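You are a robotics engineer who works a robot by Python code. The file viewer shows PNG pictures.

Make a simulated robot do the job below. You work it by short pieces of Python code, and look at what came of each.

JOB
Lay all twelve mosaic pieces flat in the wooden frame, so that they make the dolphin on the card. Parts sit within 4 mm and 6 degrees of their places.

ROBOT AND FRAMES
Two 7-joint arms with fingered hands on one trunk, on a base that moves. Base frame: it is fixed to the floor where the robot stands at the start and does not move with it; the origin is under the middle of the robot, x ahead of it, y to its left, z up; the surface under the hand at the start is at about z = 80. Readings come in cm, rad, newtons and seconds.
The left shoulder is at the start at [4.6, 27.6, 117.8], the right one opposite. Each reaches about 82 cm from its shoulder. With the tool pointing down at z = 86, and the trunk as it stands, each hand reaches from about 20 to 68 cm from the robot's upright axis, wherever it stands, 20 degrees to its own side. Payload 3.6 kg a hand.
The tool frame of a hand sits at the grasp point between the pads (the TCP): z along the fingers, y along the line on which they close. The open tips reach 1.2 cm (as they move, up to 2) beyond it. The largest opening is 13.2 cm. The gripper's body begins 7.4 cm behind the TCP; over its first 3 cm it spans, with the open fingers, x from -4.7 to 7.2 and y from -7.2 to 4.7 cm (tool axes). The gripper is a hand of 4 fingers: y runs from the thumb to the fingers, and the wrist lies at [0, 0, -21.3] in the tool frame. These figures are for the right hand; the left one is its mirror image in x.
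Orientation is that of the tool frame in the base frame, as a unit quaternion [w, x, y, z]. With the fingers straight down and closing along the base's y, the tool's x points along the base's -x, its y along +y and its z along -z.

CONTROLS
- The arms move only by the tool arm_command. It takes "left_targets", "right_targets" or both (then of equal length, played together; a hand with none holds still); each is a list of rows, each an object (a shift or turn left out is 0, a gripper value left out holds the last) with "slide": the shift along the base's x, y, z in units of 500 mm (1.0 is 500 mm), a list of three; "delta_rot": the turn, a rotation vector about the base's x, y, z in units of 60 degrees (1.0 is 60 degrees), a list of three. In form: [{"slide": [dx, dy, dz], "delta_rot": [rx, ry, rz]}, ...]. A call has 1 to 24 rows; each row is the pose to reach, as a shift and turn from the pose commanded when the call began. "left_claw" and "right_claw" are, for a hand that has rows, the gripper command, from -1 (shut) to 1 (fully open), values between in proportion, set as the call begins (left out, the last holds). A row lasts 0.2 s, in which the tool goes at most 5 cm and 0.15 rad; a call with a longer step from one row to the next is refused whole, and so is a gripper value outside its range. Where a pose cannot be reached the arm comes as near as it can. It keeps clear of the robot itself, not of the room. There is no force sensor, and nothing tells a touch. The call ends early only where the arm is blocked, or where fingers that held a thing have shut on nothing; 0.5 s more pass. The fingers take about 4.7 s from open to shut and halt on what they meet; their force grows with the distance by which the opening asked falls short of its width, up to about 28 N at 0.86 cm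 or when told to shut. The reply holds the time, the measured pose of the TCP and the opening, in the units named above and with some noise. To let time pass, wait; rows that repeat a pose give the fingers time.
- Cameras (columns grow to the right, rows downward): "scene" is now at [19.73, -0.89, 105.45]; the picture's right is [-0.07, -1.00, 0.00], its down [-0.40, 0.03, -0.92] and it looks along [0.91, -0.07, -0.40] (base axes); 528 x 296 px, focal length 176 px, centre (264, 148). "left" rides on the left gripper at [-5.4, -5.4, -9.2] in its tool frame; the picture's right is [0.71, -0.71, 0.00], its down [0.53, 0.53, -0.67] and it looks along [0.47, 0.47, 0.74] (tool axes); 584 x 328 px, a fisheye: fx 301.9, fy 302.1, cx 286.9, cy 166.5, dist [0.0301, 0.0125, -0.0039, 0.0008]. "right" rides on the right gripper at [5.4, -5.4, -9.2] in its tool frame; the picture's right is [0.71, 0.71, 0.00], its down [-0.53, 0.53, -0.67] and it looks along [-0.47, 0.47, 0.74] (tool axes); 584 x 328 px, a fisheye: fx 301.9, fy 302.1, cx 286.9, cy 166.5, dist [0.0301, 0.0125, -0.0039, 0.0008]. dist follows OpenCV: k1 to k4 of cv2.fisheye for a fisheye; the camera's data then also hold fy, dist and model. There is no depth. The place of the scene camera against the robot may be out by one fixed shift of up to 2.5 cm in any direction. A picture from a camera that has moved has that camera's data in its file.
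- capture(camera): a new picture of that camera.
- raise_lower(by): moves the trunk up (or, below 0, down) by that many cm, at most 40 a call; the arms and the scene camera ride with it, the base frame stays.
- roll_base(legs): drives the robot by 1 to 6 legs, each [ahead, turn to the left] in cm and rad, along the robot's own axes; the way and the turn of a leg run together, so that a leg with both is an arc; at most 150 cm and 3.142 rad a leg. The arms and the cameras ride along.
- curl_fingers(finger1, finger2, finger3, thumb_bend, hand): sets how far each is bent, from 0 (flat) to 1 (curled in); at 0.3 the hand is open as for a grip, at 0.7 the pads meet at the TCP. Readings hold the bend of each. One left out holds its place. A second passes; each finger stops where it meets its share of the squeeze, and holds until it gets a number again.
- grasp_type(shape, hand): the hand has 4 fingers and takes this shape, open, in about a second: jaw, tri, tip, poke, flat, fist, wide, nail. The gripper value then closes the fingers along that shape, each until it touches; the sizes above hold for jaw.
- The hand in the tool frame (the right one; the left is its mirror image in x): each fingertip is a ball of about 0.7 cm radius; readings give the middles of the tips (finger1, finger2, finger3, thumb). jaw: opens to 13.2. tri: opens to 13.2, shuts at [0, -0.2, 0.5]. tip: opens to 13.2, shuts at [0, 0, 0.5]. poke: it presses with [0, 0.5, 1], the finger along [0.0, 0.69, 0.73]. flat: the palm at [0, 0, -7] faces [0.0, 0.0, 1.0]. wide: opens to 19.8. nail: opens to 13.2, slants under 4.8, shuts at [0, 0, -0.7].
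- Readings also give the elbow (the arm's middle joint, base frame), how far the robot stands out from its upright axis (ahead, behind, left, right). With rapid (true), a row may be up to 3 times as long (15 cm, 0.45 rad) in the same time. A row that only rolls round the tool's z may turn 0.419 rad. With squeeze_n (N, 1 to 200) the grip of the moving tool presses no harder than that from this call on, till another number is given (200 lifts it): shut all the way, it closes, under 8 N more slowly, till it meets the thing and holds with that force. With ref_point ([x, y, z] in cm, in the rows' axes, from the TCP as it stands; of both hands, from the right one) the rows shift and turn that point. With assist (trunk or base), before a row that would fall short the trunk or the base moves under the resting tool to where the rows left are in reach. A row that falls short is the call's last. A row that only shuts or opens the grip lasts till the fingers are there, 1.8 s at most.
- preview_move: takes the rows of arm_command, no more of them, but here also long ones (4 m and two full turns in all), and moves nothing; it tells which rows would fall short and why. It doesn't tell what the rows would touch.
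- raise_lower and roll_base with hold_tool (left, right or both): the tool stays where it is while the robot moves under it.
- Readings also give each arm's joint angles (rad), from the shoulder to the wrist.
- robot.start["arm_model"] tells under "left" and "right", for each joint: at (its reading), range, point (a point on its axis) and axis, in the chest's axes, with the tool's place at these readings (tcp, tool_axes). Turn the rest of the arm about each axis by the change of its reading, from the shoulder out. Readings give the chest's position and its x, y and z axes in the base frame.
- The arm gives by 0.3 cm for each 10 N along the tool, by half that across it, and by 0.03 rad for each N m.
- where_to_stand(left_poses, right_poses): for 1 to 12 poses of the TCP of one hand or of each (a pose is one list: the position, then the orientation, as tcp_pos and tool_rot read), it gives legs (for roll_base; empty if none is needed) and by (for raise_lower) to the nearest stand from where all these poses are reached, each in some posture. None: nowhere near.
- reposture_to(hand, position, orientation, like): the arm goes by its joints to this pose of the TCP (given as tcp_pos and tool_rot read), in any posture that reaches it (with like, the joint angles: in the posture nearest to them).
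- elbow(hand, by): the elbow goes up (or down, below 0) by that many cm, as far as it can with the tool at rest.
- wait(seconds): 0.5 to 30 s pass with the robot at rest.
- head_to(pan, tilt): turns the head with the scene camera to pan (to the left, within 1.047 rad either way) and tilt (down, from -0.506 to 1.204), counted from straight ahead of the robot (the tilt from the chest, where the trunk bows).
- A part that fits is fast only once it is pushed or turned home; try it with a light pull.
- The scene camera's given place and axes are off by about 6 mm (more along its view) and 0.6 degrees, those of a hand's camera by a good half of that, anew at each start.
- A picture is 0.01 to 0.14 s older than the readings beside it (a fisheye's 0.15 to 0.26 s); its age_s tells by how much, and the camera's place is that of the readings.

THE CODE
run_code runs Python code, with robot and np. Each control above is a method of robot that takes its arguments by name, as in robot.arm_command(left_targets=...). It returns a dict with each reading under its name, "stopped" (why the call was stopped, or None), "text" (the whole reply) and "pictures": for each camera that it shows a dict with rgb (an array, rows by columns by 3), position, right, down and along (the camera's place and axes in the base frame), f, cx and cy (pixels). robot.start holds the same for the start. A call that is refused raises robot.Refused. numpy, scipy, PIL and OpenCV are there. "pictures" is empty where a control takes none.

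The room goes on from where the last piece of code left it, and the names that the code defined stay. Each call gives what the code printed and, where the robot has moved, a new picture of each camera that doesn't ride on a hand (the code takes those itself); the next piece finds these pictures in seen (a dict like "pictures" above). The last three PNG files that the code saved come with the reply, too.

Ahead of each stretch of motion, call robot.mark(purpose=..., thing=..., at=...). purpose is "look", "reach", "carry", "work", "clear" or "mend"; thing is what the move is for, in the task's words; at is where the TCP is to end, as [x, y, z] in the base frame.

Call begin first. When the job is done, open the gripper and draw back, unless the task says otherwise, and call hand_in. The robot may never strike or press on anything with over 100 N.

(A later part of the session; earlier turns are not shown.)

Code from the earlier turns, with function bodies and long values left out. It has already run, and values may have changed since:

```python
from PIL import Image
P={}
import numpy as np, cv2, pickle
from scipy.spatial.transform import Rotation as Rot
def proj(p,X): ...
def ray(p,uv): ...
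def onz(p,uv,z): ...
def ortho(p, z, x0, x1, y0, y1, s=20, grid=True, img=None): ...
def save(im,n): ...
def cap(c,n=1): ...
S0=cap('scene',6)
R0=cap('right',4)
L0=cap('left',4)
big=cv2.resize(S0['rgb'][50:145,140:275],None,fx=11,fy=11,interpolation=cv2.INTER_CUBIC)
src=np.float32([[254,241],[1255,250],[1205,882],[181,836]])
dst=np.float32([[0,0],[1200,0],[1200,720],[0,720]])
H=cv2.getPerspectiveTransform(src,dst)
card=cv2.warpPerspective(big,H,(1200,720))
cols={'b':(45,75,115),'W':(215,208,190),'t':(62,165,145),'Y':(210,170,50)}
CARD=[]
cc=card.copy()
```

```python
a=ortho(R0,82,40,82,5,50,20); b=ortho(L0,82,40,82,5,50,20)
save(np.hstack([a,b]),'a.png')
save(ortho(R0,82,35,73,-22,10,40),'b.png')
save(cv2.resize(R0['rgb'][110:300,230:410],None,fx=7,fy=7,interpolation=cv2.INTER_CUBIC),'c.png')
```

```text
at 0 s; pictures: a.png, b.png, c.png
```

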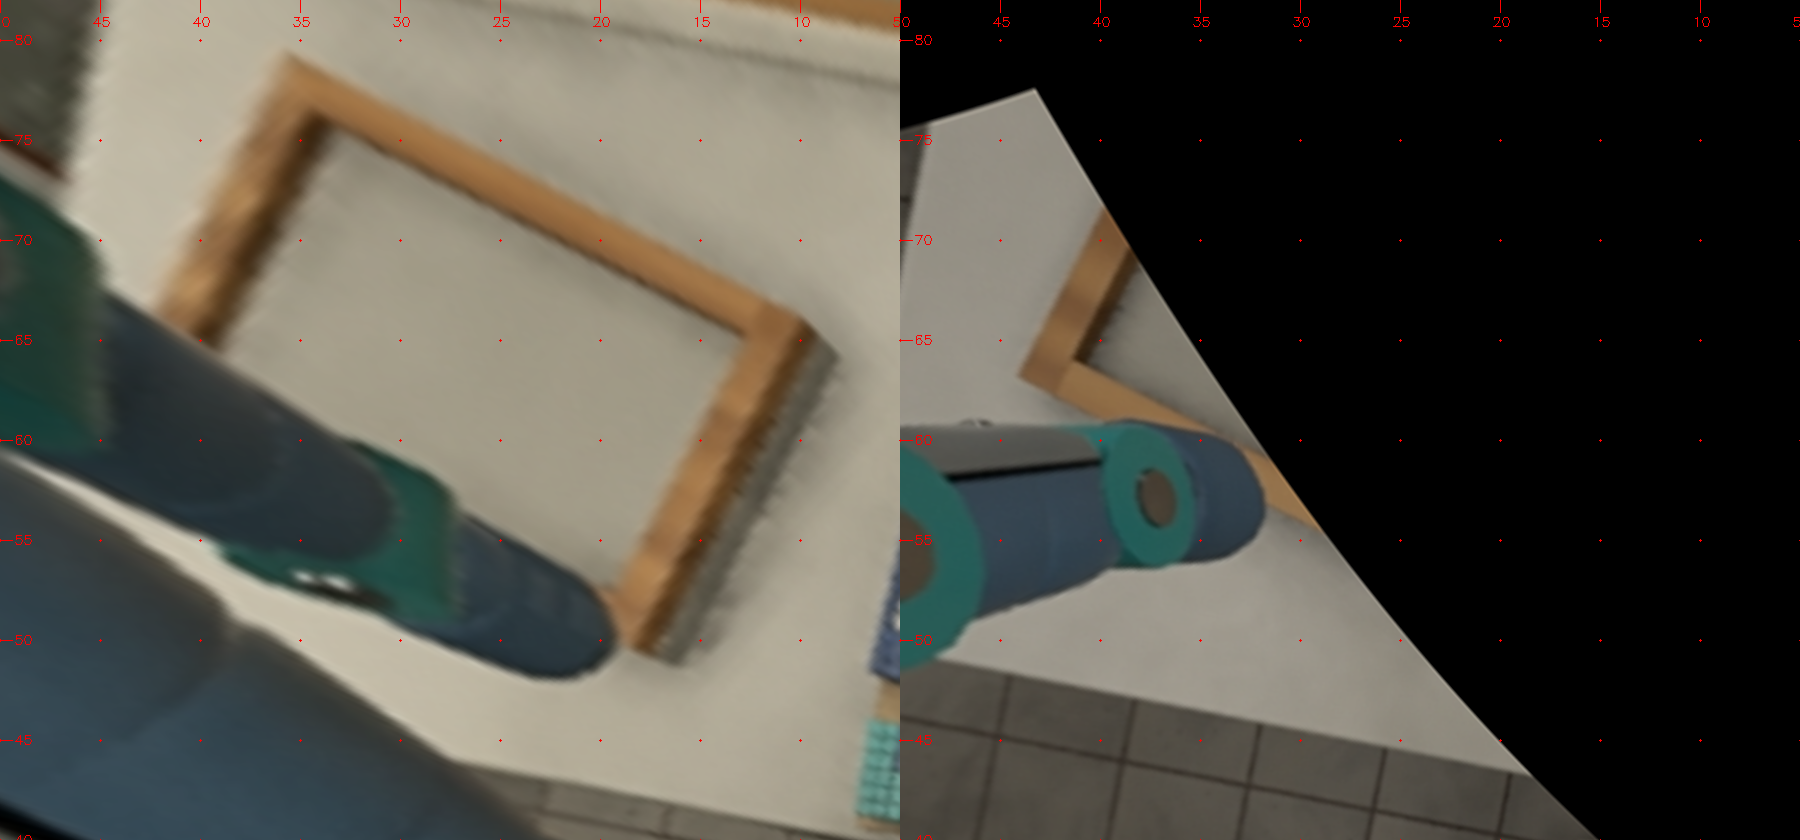

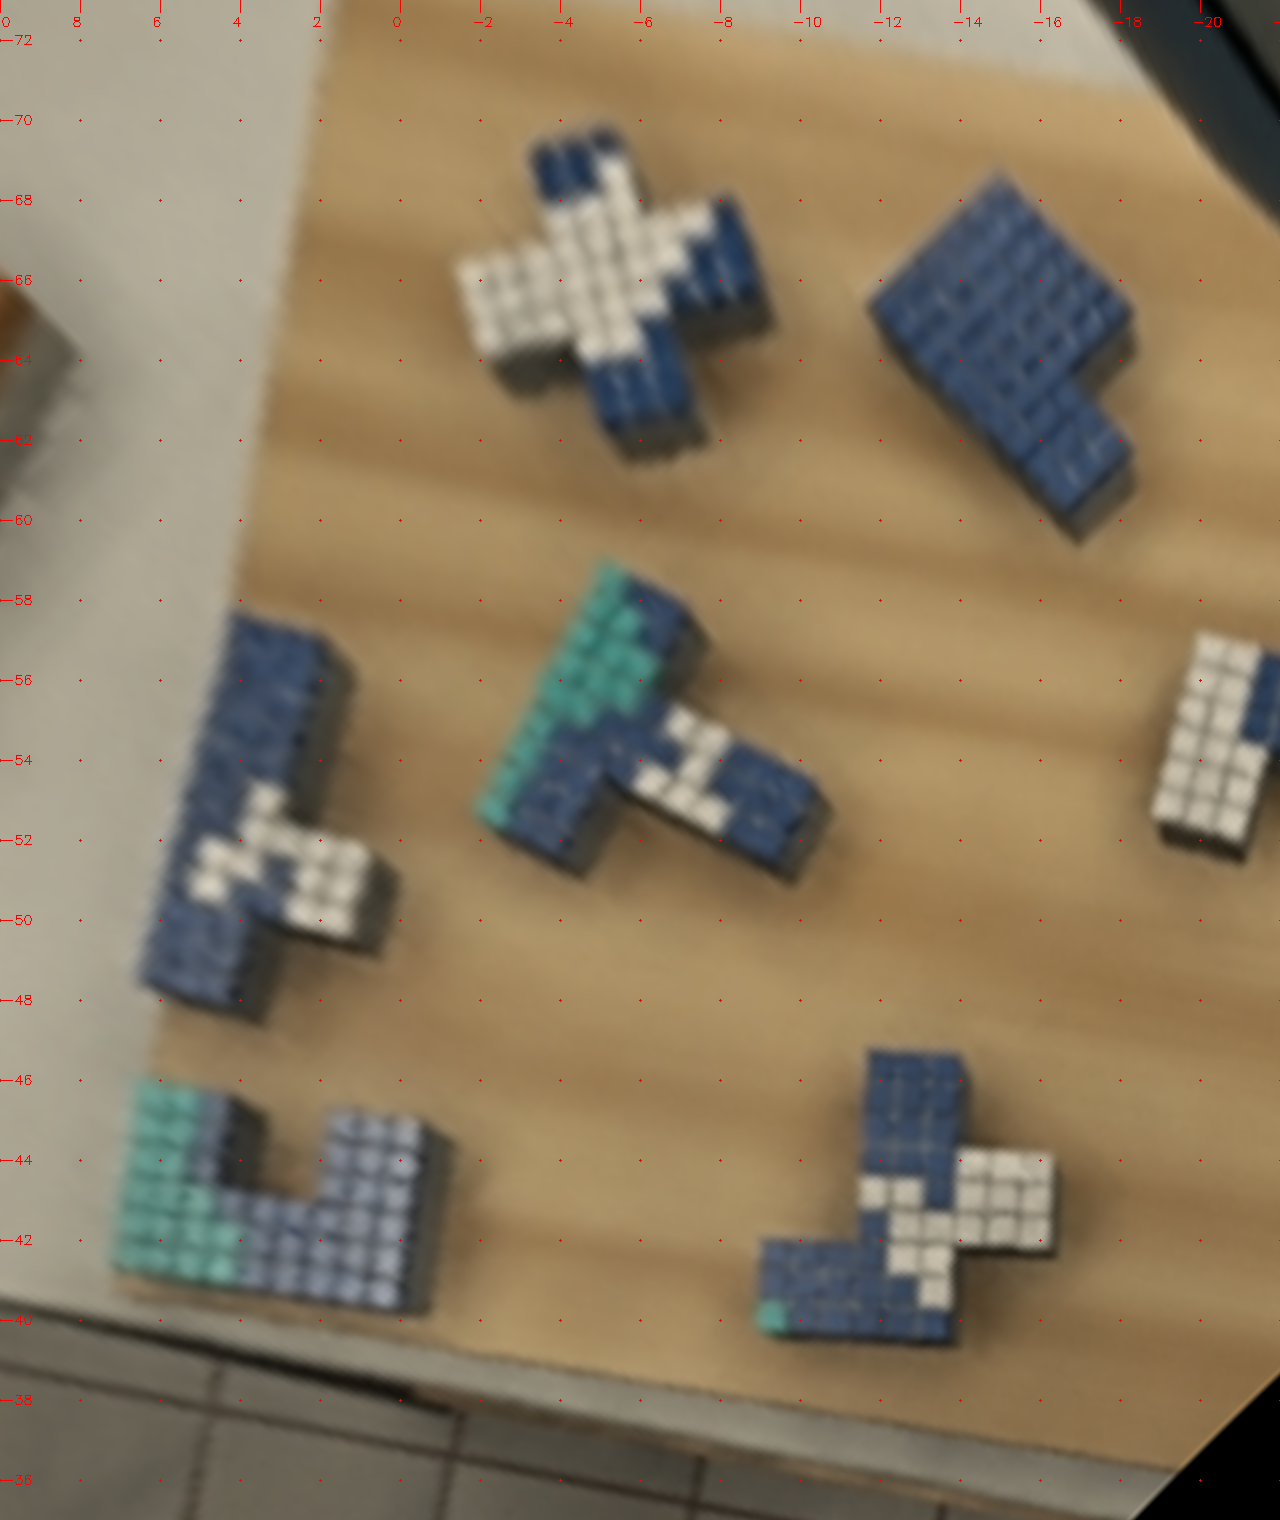

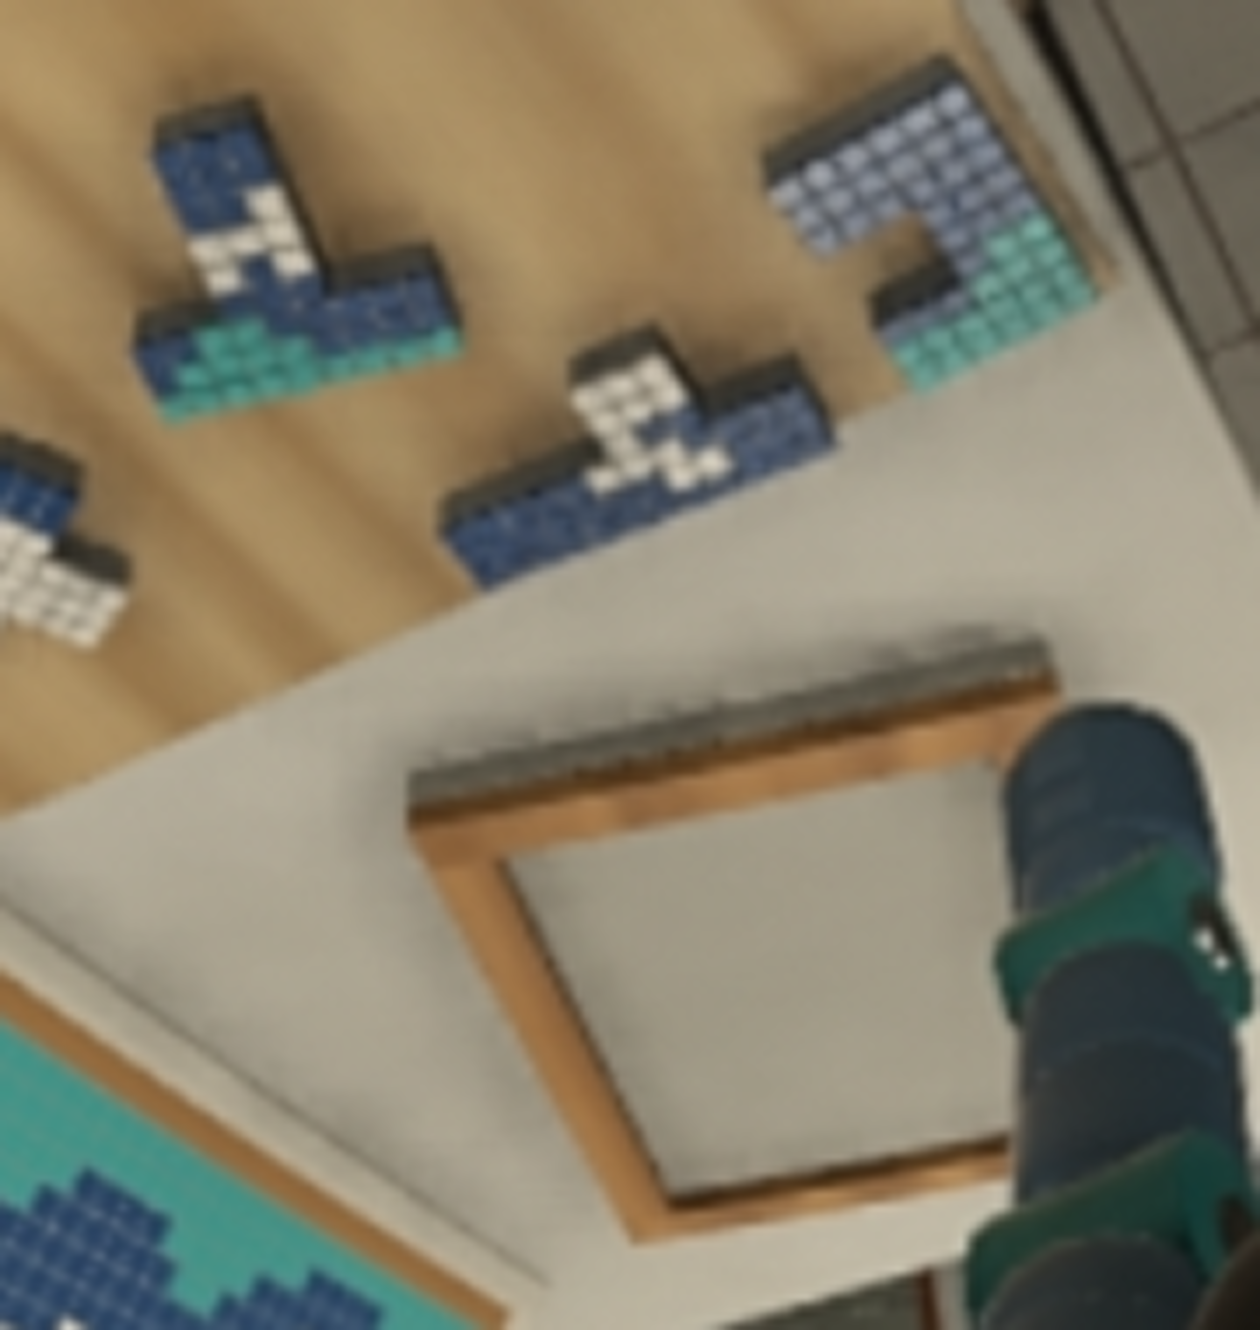

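```python
LAY=["IPPYYYYVVV","IPPXYLLLLV","IPXXXFZZLV","ITWXFFFZUU","ITWWNNFZZU","TTTWWNNNUU"]
CELLS={k:[(r,c) for r in range(6) for c in range(10) if LAY[r][c]==k] for k in "IPYVXLFZTWUN"}
def Rdown(yaw): return Rot.from_euler('z',yaw,degrees=True)*Rot.from_matrix(np.diag([-1.,1,-1]))
def q_of(R): q=R.as_quat(); return [q[3],q[0],q[1],q[2]]
def R_of(q): return Rot.from_quat([q[1],q[2],q[3],q[0]])
pts=[(43,3.5),(66,-5),(43,-12.5),(66,-29),(60,-39),(43,-39),(70,36),(64,38),(54,21),(63,15),(73,30)]
r=robot.where_to_stand(right_poses=[[x,y,83]+q_of(Rdown(0)) for x,y in pts]); print(r['text'])
for uv in [(0,275),(20,262),(70,295)]: print(onz(S0,uv,0))
print(onz(L0,(150,230),0),onz(L0,(272,175),0),onz(L0,(390,90),0),onz(L0,(315,5),0),onz(L0,(390,90),15),onz(L0,(315,5),15), onz(R0,(392,25),15),onz(R0,(377,5),15))
save(ortho(L0,0,-80,120,-40,160,5,grid=False),'a.png')
```

```text
legs: [[0.0, 1.25], [23.72, 0.0], [0.0, -0.726]]
by: -30.0
[ 92.8890855 143.3748336   0.       ]
[100.12002953 140.94843621   0.        ]
[79.58780303 94.82539112  0.        ]
[ -2.31800092 202.6601605    0.        ] [-27.48530267  98.94458981   0.        ] [-2.89593876e+01  2.24921447e+01 -1.42108547e-14] [22.42627629 22.24400991  0.        ] [-19.37620057  21.26045798  15.        ] [25.57230815 21.04340736 15.        ] [24.51638451 19.82046061 15.        ] [24.3028811  10.64572767 15.        ]
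at 0 s; pictures: scene, a.png
```

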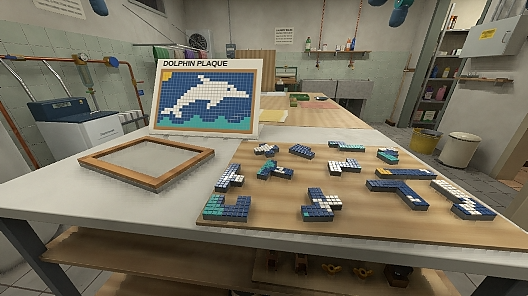

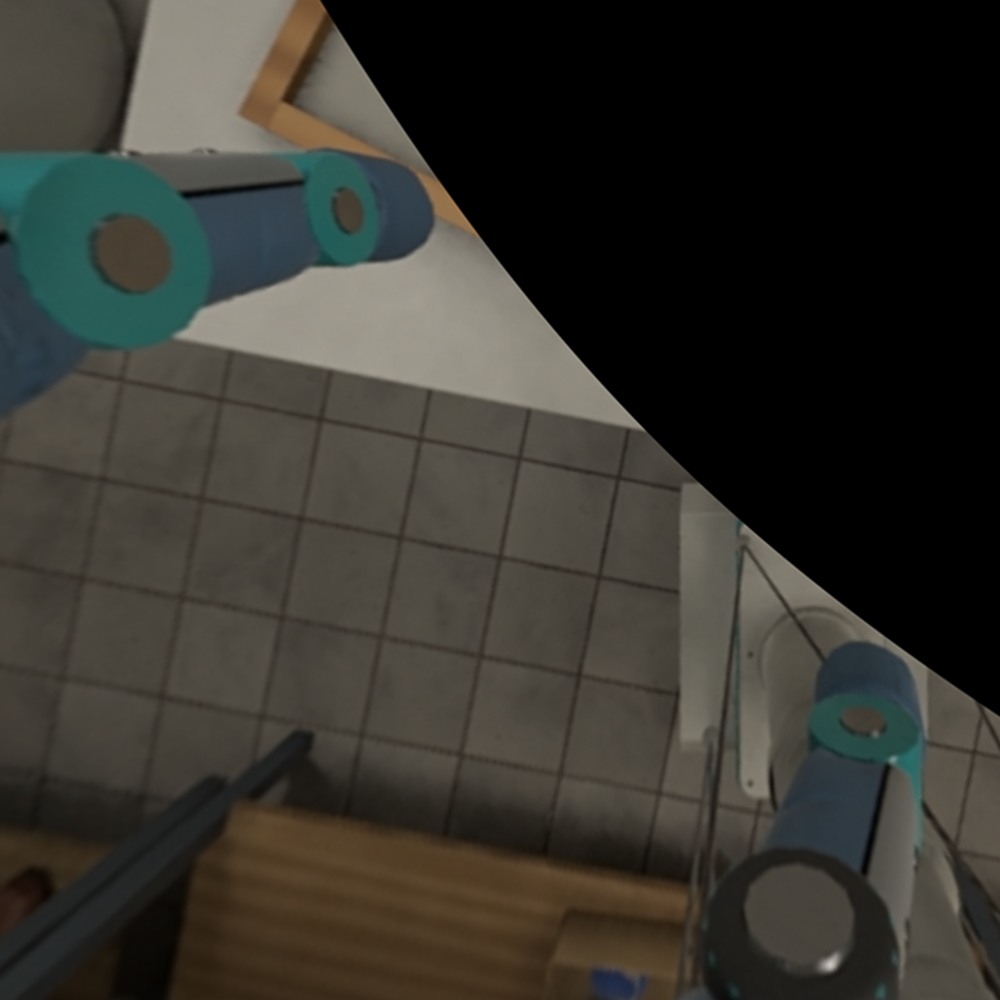

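```python
from scipy.optimize import least_squares
AM=robot.start['arm_model']['right']
aP=np.array(AM['point']); aA=np.array(AM['axis']); aA/=np.linalg.norm(aA,axis=1)[:,None]; aQ=np.array(AM['at']); aL=np.array(AM['range'])
def rod(a,t):
    K=np.array([[0,-a[2],a[1]],[a[2],0,-a[0]],[-a[1],a[0],0]]); return np.eye(3)+np.sin(t)*K+(1-np.cos(t))*K@K
def fk(q):
    R=np.eye(3); t=np.zeros(3); js=[]
    for i in range(7):
        js.append(R@aP[i]+t)
        Ri=rod(aA[i],q[i]-aQ[i]); t=t+R@(aP[i]-Ri@aP[i]); R=R@Ri
    return R@np.array(AM['tcp'])+t, R@np.array(AM['tool_axes']).T, js
C0=np.array(robot.start['chest axes']).T; c0=np.array(robot.start['chest position'])
def chest(bx,by,h,dz=0):
    Rz=Rot.from_euler('z',h,degrees=True).as_matrix(); return Rz@C0, Rz@c0+[bx,by,dz]
def ik(ch,pos,R,q0):
    Rc,c=ch; pt=Rc.T@(np.array(pos)-c); Rt=Rc.T@R.as_matrix()
    def f(q):
        p,Rm,_=fk(q); return np.r_[p-pt,30*Rot.from_matrix(Rm@Rt.T).as_rotvec(),0.05*(q-q0)[:6]]
    s=least_squares(f,np.clip(q0,aL[:,0]+.06,aL[:,1]-.06),bounds=(aL[:,0]+.05,aL[:,1]-.05))
    return s.x,np.linalg.norm(s.fun[:6]),Rc@fk(s.x)[2][3]+c
np.set_printoptions(precision=2,suppress=True,linewidth=200)
for st in [(9,22,35),(10,17,42)]:
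    ch=chest(*st); print(st, ch[0]@aP[1]+ch[1])
    for x,y in pts:
        q,e,el=ik(ch,(x,y,82.5),Rdown(0),aQ); print((x,y),round(e,2),q,el)
print('leg top',onz(S0,(22,222),76),'shelf',[onz(S0,(42,258),z) for z in (40,50,60)],[onz(S0,(230,295),z) for z in (40,50,60)])
print('bench top',[onz(L0,(300,312),z) for z in (80,90)],[onz(L0,(355,297),z) for z in (80,90)],'foot',onz(L0,(272,175),0), 'shelf',onz(L0,(275,198),20),onz(L0,(420,130),20))
```

```text
(9, 22, 35) [ 28.61   2.01 117.45]
(43, 3.5) 4.42 [-0.28  0.76 -0.02  2.46  0.86 -1.96 -0.39] [ 34.61 -20.61  93.55]
(66, -5) 0.0 [ 0.83  1.77 -1.43  1.88  1.62 -0.89 -0.67] [ 49.74 -20.86 121.75]
(43, -12.5) 0.75 [-1.    2.52 -0.55  2.46 -0.72 -0.39  1.79] [ 52.14  -9.37 130.82]
(66, -29) 0.0 [ 0.72  1.92 -1.77  1.39  2.38 -0.72 -1.76] [ 46.14 -23.22 124.05]
(60, -39) 0.67 [ 1.16  1.95 -2.52  1.23  2.81 -0.7  -2.28] [ 44.78 -24.01 124.28]
(43, -39) 0.0 [ 0.16  2.08 -2.    1.69  0.58  0.47 -0.08] [ 42.68 -23.73 128.39]
(70, 36) 0.0 [ 1.25  0.63 -1.28  1.02  1.44 -1.37 -0.34] [ 57.93  10.43 110.  ]
(64, 38) 0.0 [ 1.24  0.63 -1.29  1.24  1.4  -1.38 -0.12] [ 57.88  10.33 109.71]
(54, 21) 0.0 [ 0.97  1.13 -1.25  2.12  1.25 -1.37  0.24] [ 58.08  -6.85 110.56]
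(63, 15) 0.0 [ 0.93  1.31 -1.21  1.92  1.38 -1.25 -0.13] [ 56.73 -11.62 113.29]
(73, 30) 0.0 [ 1.19  0.78 -1.25  1.1   1.45 -1.36 -0.42] [ 59.     5.49 110.24]
(10, 17, 42) [ 31.9   -0.45 117.45]
(43, 3.5) 6.23 [-0.25  0.74 -0.14  2.46  0.81 -1.96 -0.2 ] [ 40.69 -21.25  92.8 ]
(66, -5) 0.0 [ 0.85  1.87 -1.53  2.03  1.56 -0.81 -0.48] [ 53.79 -22.05 123.75]
(43, -12.5) 3.86 [-1.1   2.4  -0.5   2.46 -0.68 -0.41  1.77] [ 56.79 -12.1  128.69]
(66, -29) 0.0 [ 0.88  2.07 -2.04  1.6   2.36 -0.58 -1.68] [ 48.89 -25.08 126.82]
(60, -39) 0.11 [ 1.08  2.11 -2.52  1.44  2.81 -0.58 -2.27] [ 46.89 -26.48 126.5 ]
(43, -39) 0.0 [ 0.3   2.09 -2.33  1.85  1.    0.48 -0.51] [ 48.   -24.92 128.59]
(70, 36) 0.0 [ 1.22  0.7  -1.26  1.08  1.44 -1.36 -0.23] [ 60.84   9.26 110.07]
(64, 38) 0.0 [ 1.22  0.68 -1.28  1.26  1.4  -1.38 -0.02] [ 60.55   9.88 109.78]
(54, 21) 0.0 [ 0.97  1.14 -1.25  2.15  1.24 -1.37  0.39] [ 62.18  -5.94 110.52]
(63, 15) 0.0 [ 0.9   1.36 -1.22  2.    1.36 -1.23  0.03] [ 61.02 -12.04 113.96]
(73, 30) 0.0 [ 1.15  0.86 -1.24  1.19  1.45 -1.35 -0.29] [ 62.22   3.95 110.41]
leg top [51.52 48.58 76.  ] shelf [array([70.69, 80.59, 40.  ]), array([62.9 , 68.14, 50.  ]), array([55.12, 55.69, 60.  ])] [array([53.12,  7.53, 40.  ]), array([48.02,  6.24, 50.  ]), array([42.91,  4.96, 60.  ])]
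bench top [array([-30.62,  84.09,  80.  ]), array([-10.95,  66.12,  90.  ])] [array([-34.5 ,  62.92,  80.  ]), array([-13.86,  50.27,  90.  ])] foot [-27.49  98.94   0.  ] shelf [-26.69  94.93  20.  ] [-41.43  21.26  20.  ]
at 0 s; pictures: none, as the robot has not moved
```

```python
def ikm(ch,pos,R,q0):
    Rc,c=ch; pt=Rc.T@(np.array(pos)-c); zt=Rc.T@R.as_matrix()[:,2]
    mid=aL.mean(1); half=(aL[:,1]-aL[:,0])/2
    def f(q):
        p,Rm,js=fk(np.r_[q,0]); m=half[:6]-abs(q-mid[:6])
        ez=(Rc@js[3]+c)[2]
        return np.r_[p-pt,30*(Rm[:,2]-zt),0.3*np.maximum(0,.7-m),0.3*max(0,q[5]+.7),0.03*max(0,100-ez)]
    s=least_squares(f,np.clip(q0,aL[:,0]+.06,aL[:,1]-.06)[:6],bounds=(aL[:6,0]+.02,aL[:6,1]-.02))
    return s.x,np.linalg.norm(s.fun[:6]),Rc@fk(np.r_[s.x,0])[2][3]+c
import time
t=time.time()
for st in [(7,23,30,0),(7,23,30,6),(8,25,25,0),(8,25,25,6)]:
    ch=chest(*st); print(st, ch[0]@aP[1]+ch[1])
    for x,y in [(43,3.5),(52,4),(43,-12.5),(66,-29),(60,-39),(43,-39),(46,-29),(69,36.5),(54,21)]:
        q,e,el=ikm(ch,(x,y,83),Rdown(0),aQ); print((x,y),round(e,2),q,el)
print(time.time()-t)
```

```text
(7, 23, 30, 0) [ 24.79   1.38 117.45]
(43, 3.5) 1.21 [-0.16  0.83 -0.08  2.49  0.9  -1.98] [ 32.63 -21.13  94.37]
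(52, 4) 0.0 [ 0.31  1.46 -0.66  2.27  1.24 -1.34] [ 44.56 -22.95 111.8 ]
(43, -12.5) 0.0 [ 0.87  2.14 -1.88  2.46  1.09 -0.63] [ 34.77 -26.2  128.43]
(66, -29) 0.0 [ 0.42  1.78 -1.21  1.22  2.16 -0.92] [ 42.29 -24.7  120.35]
(60, -39) 0.0 [-0.54  1.7  -0.28  1.04  2.21 -0.99] [ 37.34 -27.98 118.55]
(43, -39) 0.01 [ 1.11  2.24 -2.43  1.61  2.47 -0.54] [ 30.63 -27.61 127.86]
(46, -29) 0.0 [ 0.7   2.21 -1.93  1.95  2.1  -0.41] [ 33.44 -25.83 130.19]
(69, 36.5) 0.0 [ 1.38  0.46 -1.45  0.75  1.62 -1.31] [ 53.16  13.41 111.66]
(54, 21) 0.0 [ 1.12  1.07 -1.36  1.99  1.33 -1.31] [ 54.75  -6.78 112.4 ]
(7, 23, 30, 6) [ 24.79   1.38 123.45]
(43, 3.5) 0.0 [ 0.07  1.33 -0.73  2.43  0.88 -1.35] [ 41.08 -24.23 112.39]
(52, 4) 0.0 [ 0.22  1.31 -0.68  2.16  1.08 -1.33] [ 43.48 -22.4  112.57]
(43, -12.5) 0.0 [-0.48  1.92 -0.61  2.31  0.88 -0.55] [ 39.49 -25.61 129.87]
(66, -29) 0.0 [ 0.42  1.63 -1.26  1.11  2.16 -0.85] [ 43.65 -24.07 122.03]
(60, -39) 0.0 [-0.23  1.57 -0.59  0.92  2.16 -0.95] [ 38.43 -27.5  119.81]
(43, -39) 0.01 [-0.06  1.93 -1.57  1.55  0.22  0.39] [ 38.43 -26.31 129.91]
(46, -29) 0.0 [ 0.55  2.   -1.91  1.86  2.19 -0.24] [ 37.85 -25.89 131.9 ]
(69, 36.5) 0.01 [ 1.33  0.32 -1.58  0.5   1.73 -1.2 ] [ 50.86  16.31 114.4 ]
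(54, 21) 0.0 [ 0.94  0.98 -1.29  1.89  1.18 -1.31] [ 53.46  -6.65 112.85]
(8, 25, 25, 0) [ 23.84   1.91 117.45]
(43, 3.5) 0.58 [-0.11  0.88 -0.14  2.49  0.92 -1.95] [ 31.61 -21.28  95.23]
(52, 4) 0.0 [ 0.47  1.44 -0.8   2.24  1.25 -1.34] [ 43.31 -22.56 111.85]
(43, -12.5) 0.0 [ 0.94  2.1  -1.87  2.42  1.16 -0.68] [ 32.59 -26.49 127.4 ]
(66, -29) 0.0 [ 0.82  1.69 -1.57  1.15  2.15 -0.96] [ 41.98 -23.74 119.58]
(60, -39) 0.0 [-0.06  1.68 -0.68  0.96  2.16 -1.05] [ 37.02 -27.04 117.21]
(43, -39) 0.01 [ 0.9   2.13 -2.21  1.58  2.56 -0.55] [ 30.93 -26.87 127.65]
(46, -29) 0.0 [ 0.79  2.16 -1.9   1.9   2.01 -0.5 ] [ 31.08 -26.29 128.95]
(69, 36.5) 0.0 [ 1.44  0.37 -1.57  0.7   1.73 -1.27] [ 52.14  14.4  112.39]
(54, 21) 0.0 [ 1.17  1.01 -1.4   1.97  1.33 -1.31] [ 53.62  -6.79 112.41]
(8, 25, 25, 6) [ 23.84   1.91 123.45]
(43, 3.5) 0.0 [ 0.17  1.32 -0.81  2.41  0.9  -1.35] [ 39.38 -24.05 112.41]
(52, 4) 0.0 [ 0.34  1.29 -0.79  2.13  1.09 -1.33] [ 42.24 -21.96 112.59]
(43, -12.5) 0.0 [-0.49  1.85 -0.5   2.27  1.03 -0.64] [ 35.65 -26.94 128.29]
(66, -29) 0.0 [ 0.63  1.55 -1.42  1.02  2.14 -0.9 ] [ 43.04 -23.13 120.93]
(60, -39) 0.0 [ 0.12  1.54 -0.89  0.83  2.16 -0.99] [ 38.43 -26.15 118.7 ]
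(43, -39) 0.89 [ 1.09  1.94 -2.55  1.51  2.84 -0.4 ] [ 35.29 -26.57 130.12]
(46, -29) 0.0 [ 0.63  1.97 -1.88  1.81  2.06 -0.33] [ 35.29 -26.34 131.06]
(69, 36.5) 0.01 [ 1.34  0.2  -1.57  0.4   1.73 -1.21] [ 49.3   17.6  113.99]
(54, 21) 0.0 [ 0.98  0.92 -1.33  1.87  1.18 -1.31] [ 52.34  -6.61 112.85]
1.3461627960205078
at 0 s; pictures: none, as the robot has not moved
```

```python
cmdP=np.array(robot.start['right_tcp_pos']); cmdR=Rdown(0); LAST=robot.start
VIEWS=[]
def show(r):
    R=R_of(r['right_tool_rot']); e=(R*Rdown(0).inv()).as_euler('xyz',degrees=True)
    print('t',r['t'],'stop',r['stopped'],'tcp',r['right_tcp_pos'],'cmd',cmdP,'rpy',e,'w',r['right_width'],'\n  tips',r['right_fingertips'],'q',r['right_joint angles'])
def rows_of(poses):
    return [{'slide':list((np.array(p)-cmdP)/50),'delta_rot':list((R*cmdR.inv()).as_rotvec()/np.radians(60))} for p,R in poses]
def play(poses,claw=None,**kw):
    global cmdP,cmdR,LAST
    a=dict(right_targets=rows_of(poses),**kw)
    if claw is not None: a['right_claw']=float(claw)
    r=robot.arm_command(**a); cmdP=np.array(poses[-1][0],float); cmdR=poses[-1][1]; LAST=r; show(r); return r
def line(p,R,n):
    dv=(R*cmdR.inv()).as_rotvec(); out=[]
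    for i in range(1,n+1):
        s=.5-.5*np.cos(np.pi*i/n); out.append((cmdP+(np.array(p)-cmdP)*s,Rot.from_rotvec(dv*s)*cmdR))
    return out
def clawv(w): return w/13.2*2-1
def look(n=4,tag=''):
    rs=[robot.capture(camera='right') for i in range(n)]
    ps=[r['pictures']['right'] for r in rs]
    p=dict(ps[-1]); p['rgb']=np.mean([q['rgb'].astype(float) for q in ps],0).round().astype(np.uint8)
    for k in ('position','right','down','along'): p[k]=np.mean([q[k] for q in ps],0)
    p['rs']=[{k:v for k,v in r.items() if k!='pictures'} for r in rs]; p['tag']=tag; p['cmd']=(cmdP.copy(),cmdR)
    p['last']={k:v for k,v in LAST.items() if k!='pictures'}; p['poss']=np.array([q['position'] for q in ps])
    VIEWS.append(p); return p
v=look(4,'start'); print(v['poss'], v['rs'][0])
robot.mark(purpose='reach',thing='first mosaic piece',at=[44,-34,95])
r=robot.grasp_type(shape='tip',hand='right'); show(r)
r=play(line([44,-34,95],Rdown(-5),8),claw=clawv(5.0)); print(r['text'], r['pictures'].keys())
v=look(4,'a1'); print(v['poss'])
save(cv2.resize(v['rgb'],None,fx=3,fy=3,interpolation=cv2.INTER_CUBIC),'a.png')
save(ortho(v,82,34,72,-46,-14,40),'b.png')
```

```text
[[ 31.87 -24.58 117.89]
 [ 31.87 -24.58 117.89]
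 [ 31.87 -24.58 117.89]
 [ 31.87 -24.58 117.89]] {'stopped': None, 'text': 'taken', 'taken': ''}
t 0.9 stop None tcp [37.22, -19.09, 108.82] cmd [ 37.22 -19.09 108.86] rpy [0.   0.11 0.  ] w 13.21 
  tips [[9.6, -0.01, -0.83], [0.0, 7.17, 0.47], [-9.57, -0.05, -0.89], [-0.02, -7.23, 0.56]] q [1.524, 1.042, -0.96, 2.056, 1.868, -1.796, -0.182]
t 3.6 stop None tcp [43.89, -34.11, 95.17] cmd [ 44. -34.  95.] rpy [-0.12  0.11 -5.27] w 4.99 
  tips [[9.11, 0.04, -0.42], [0.0, 3.15, 0.43], [-9.09, -0.05, -0.55], [-0.02, -3.07, 0.48]] q [1.18, 1.302, -1.107, 1.888, 1.595, -1.52, -0.641]
t: 3.6
left_tcp_pos: [42.2, 18.13, 110.34]
left_tool_rot: [-0.001, 0.001, 1.0, 0.001]
left_width: 13.19
left_shape: jaw
left_bend: [0.3, 0.3, 0.3, 0.3]
left_fingertips: [[-7.32, 0.01, 0.45], [-0.04, 7.33, 0.53], [7.26, 0.0, 0.44], [-0.1, -7.32, 0.5]]
left_joint angles: [1.655, 0.995, -1.114, 1.838, -1.271, 1.752, -0.33]
left_elbow: [30.28, 43.96, 125.9]
right_tcp_pos: [43.89, -34.11, 95.17]
right_tool_rot: [-0.001, 0.046, 0.999, -0.001]
right_width: 4.99
right_shape: tip
right_bend: [0.1, 0.55, 0.1, 0.55]
right_fingertips: [[9.11, 0.04, -0.42], [0.0, 3.15, 0.43], [-9.09, -0.05, -0.55], [-0.02, -3.07, 0.48]]
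right_joint angles: [1.18, 1.302, -1.107, 1.888, 1.595, -1.52, -0.641]
right_elbow: [22.25, -53.46, 118.17]
right joints allow a turn about the tool's z of: [3.665, -2.269]
trunk travel left (down, up): [-43.4, 24.2]
robot x, y, heading: [-0.19, 0.05, 0.002]
stands out: [54.1, 25.0, 50.1, 60.3]
chest position: [0.61, 0.02, 115.84]
chest axes: [[0.9997, 0.0, -0.0263], [0.0, 1.0, 0.0], [0.0263, 0.0, 0.9997]]
head pan, tilt: [-0.073, 0.41] dict_keys([])
[[ 38.05 -38.94 104.35]
 [ 38.05 -38.94 104.35]
 [ 38.05 -38.94 104.35]
 [ 38.05 -38.94 104.35]]
at 4 s; pictures: scene, a.png, b.png
```

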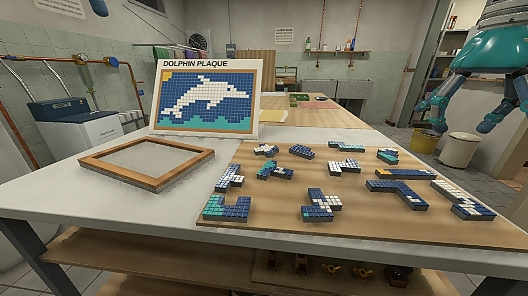

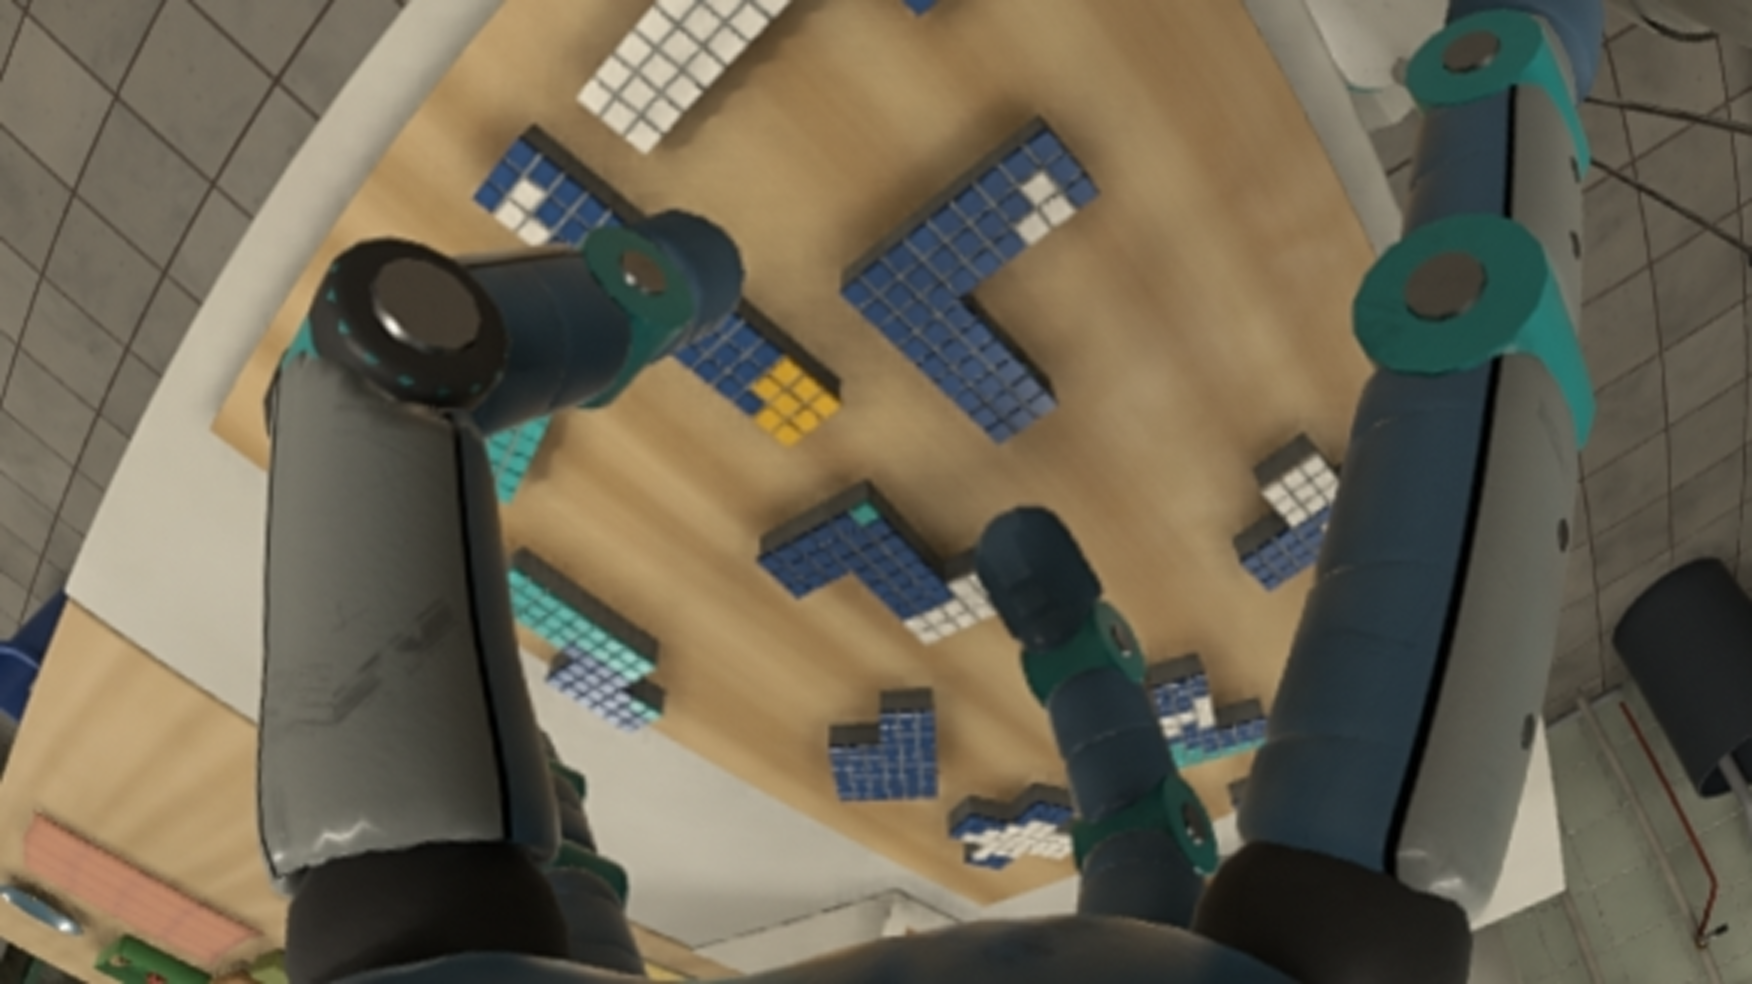

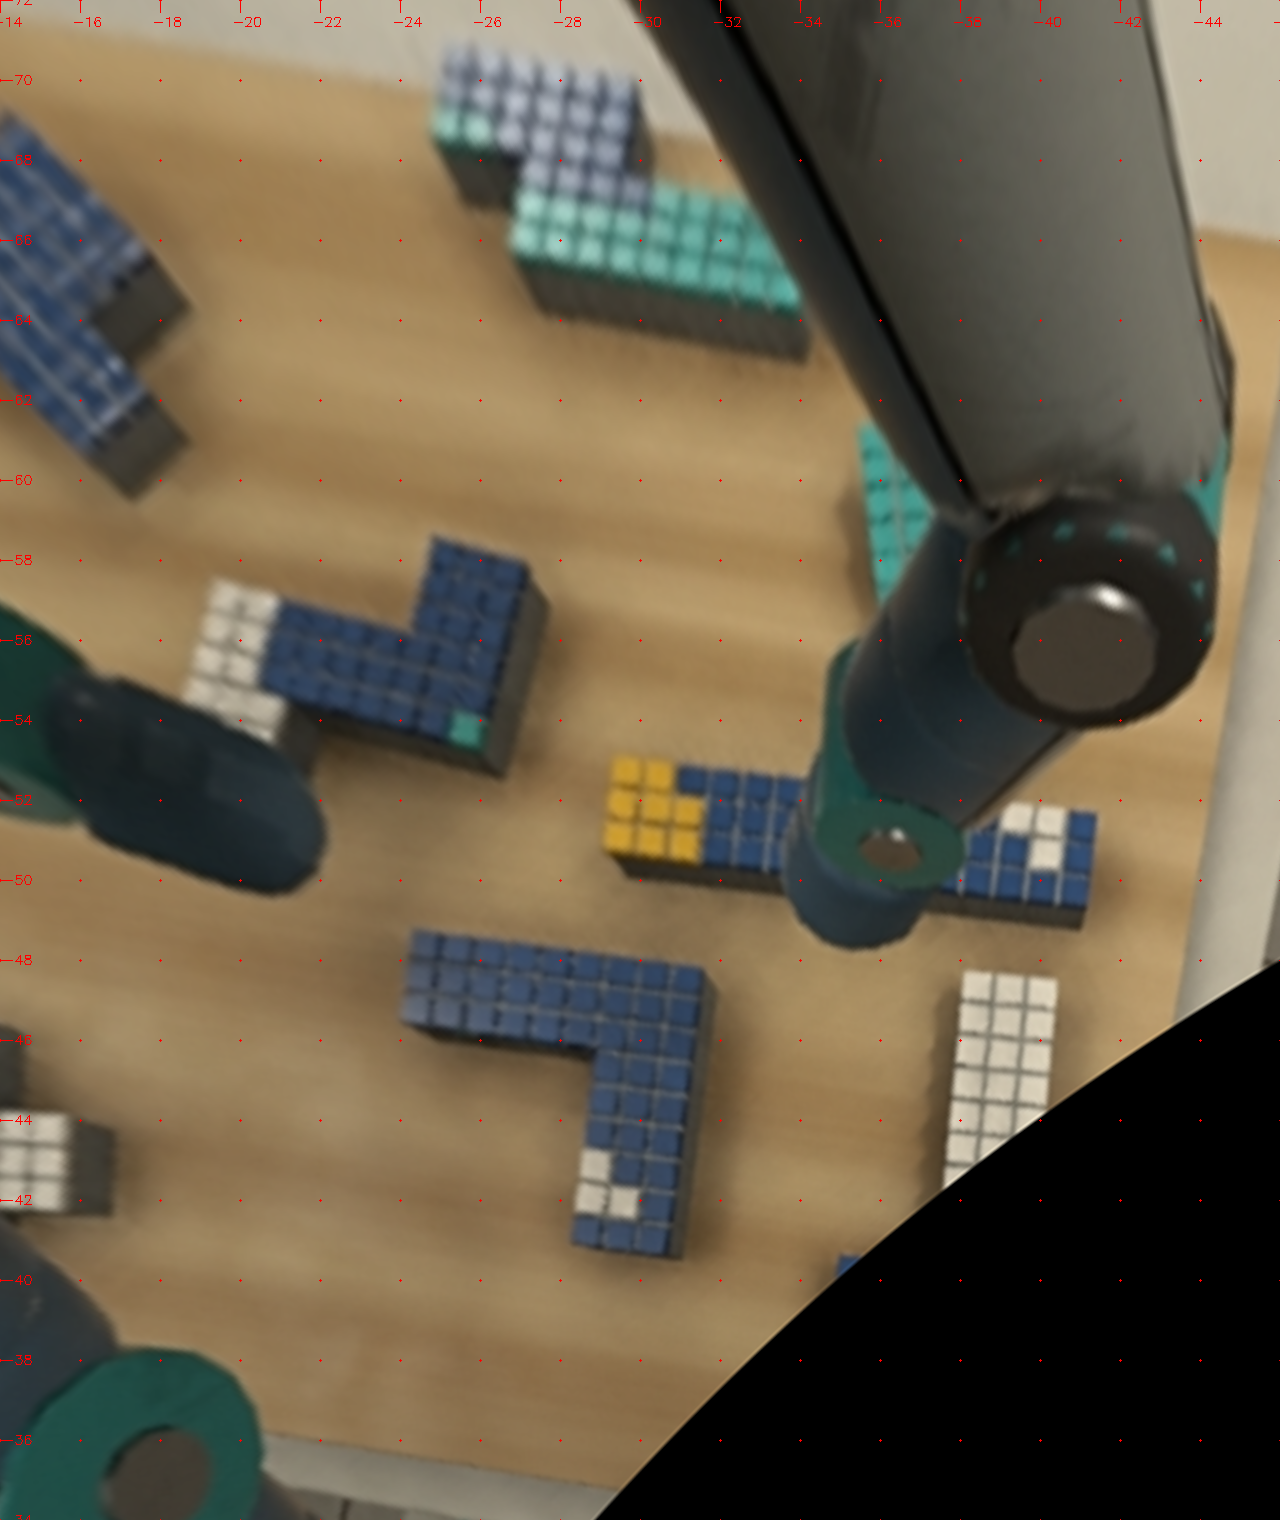

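```python
v=look(12,'a1')
save(cv2.resize(v['rgb'][0:160,150:380],None,fx=8,fy=8,interpolation=cv2.INTER_LANCZOS4),'a.png')
save(ortho(v,82.4,39,54,-43,-23,90),'b.png')
S1=cap('scene',4); save(cv2.resize(S1['rgb'][0:160,400:528],None,fx=8,fy=8,interpolation=cv2.INTER_LANCZOS4),'c.png')
```

```text
at 4 s; pictures: a.png, b.png, c.png
```

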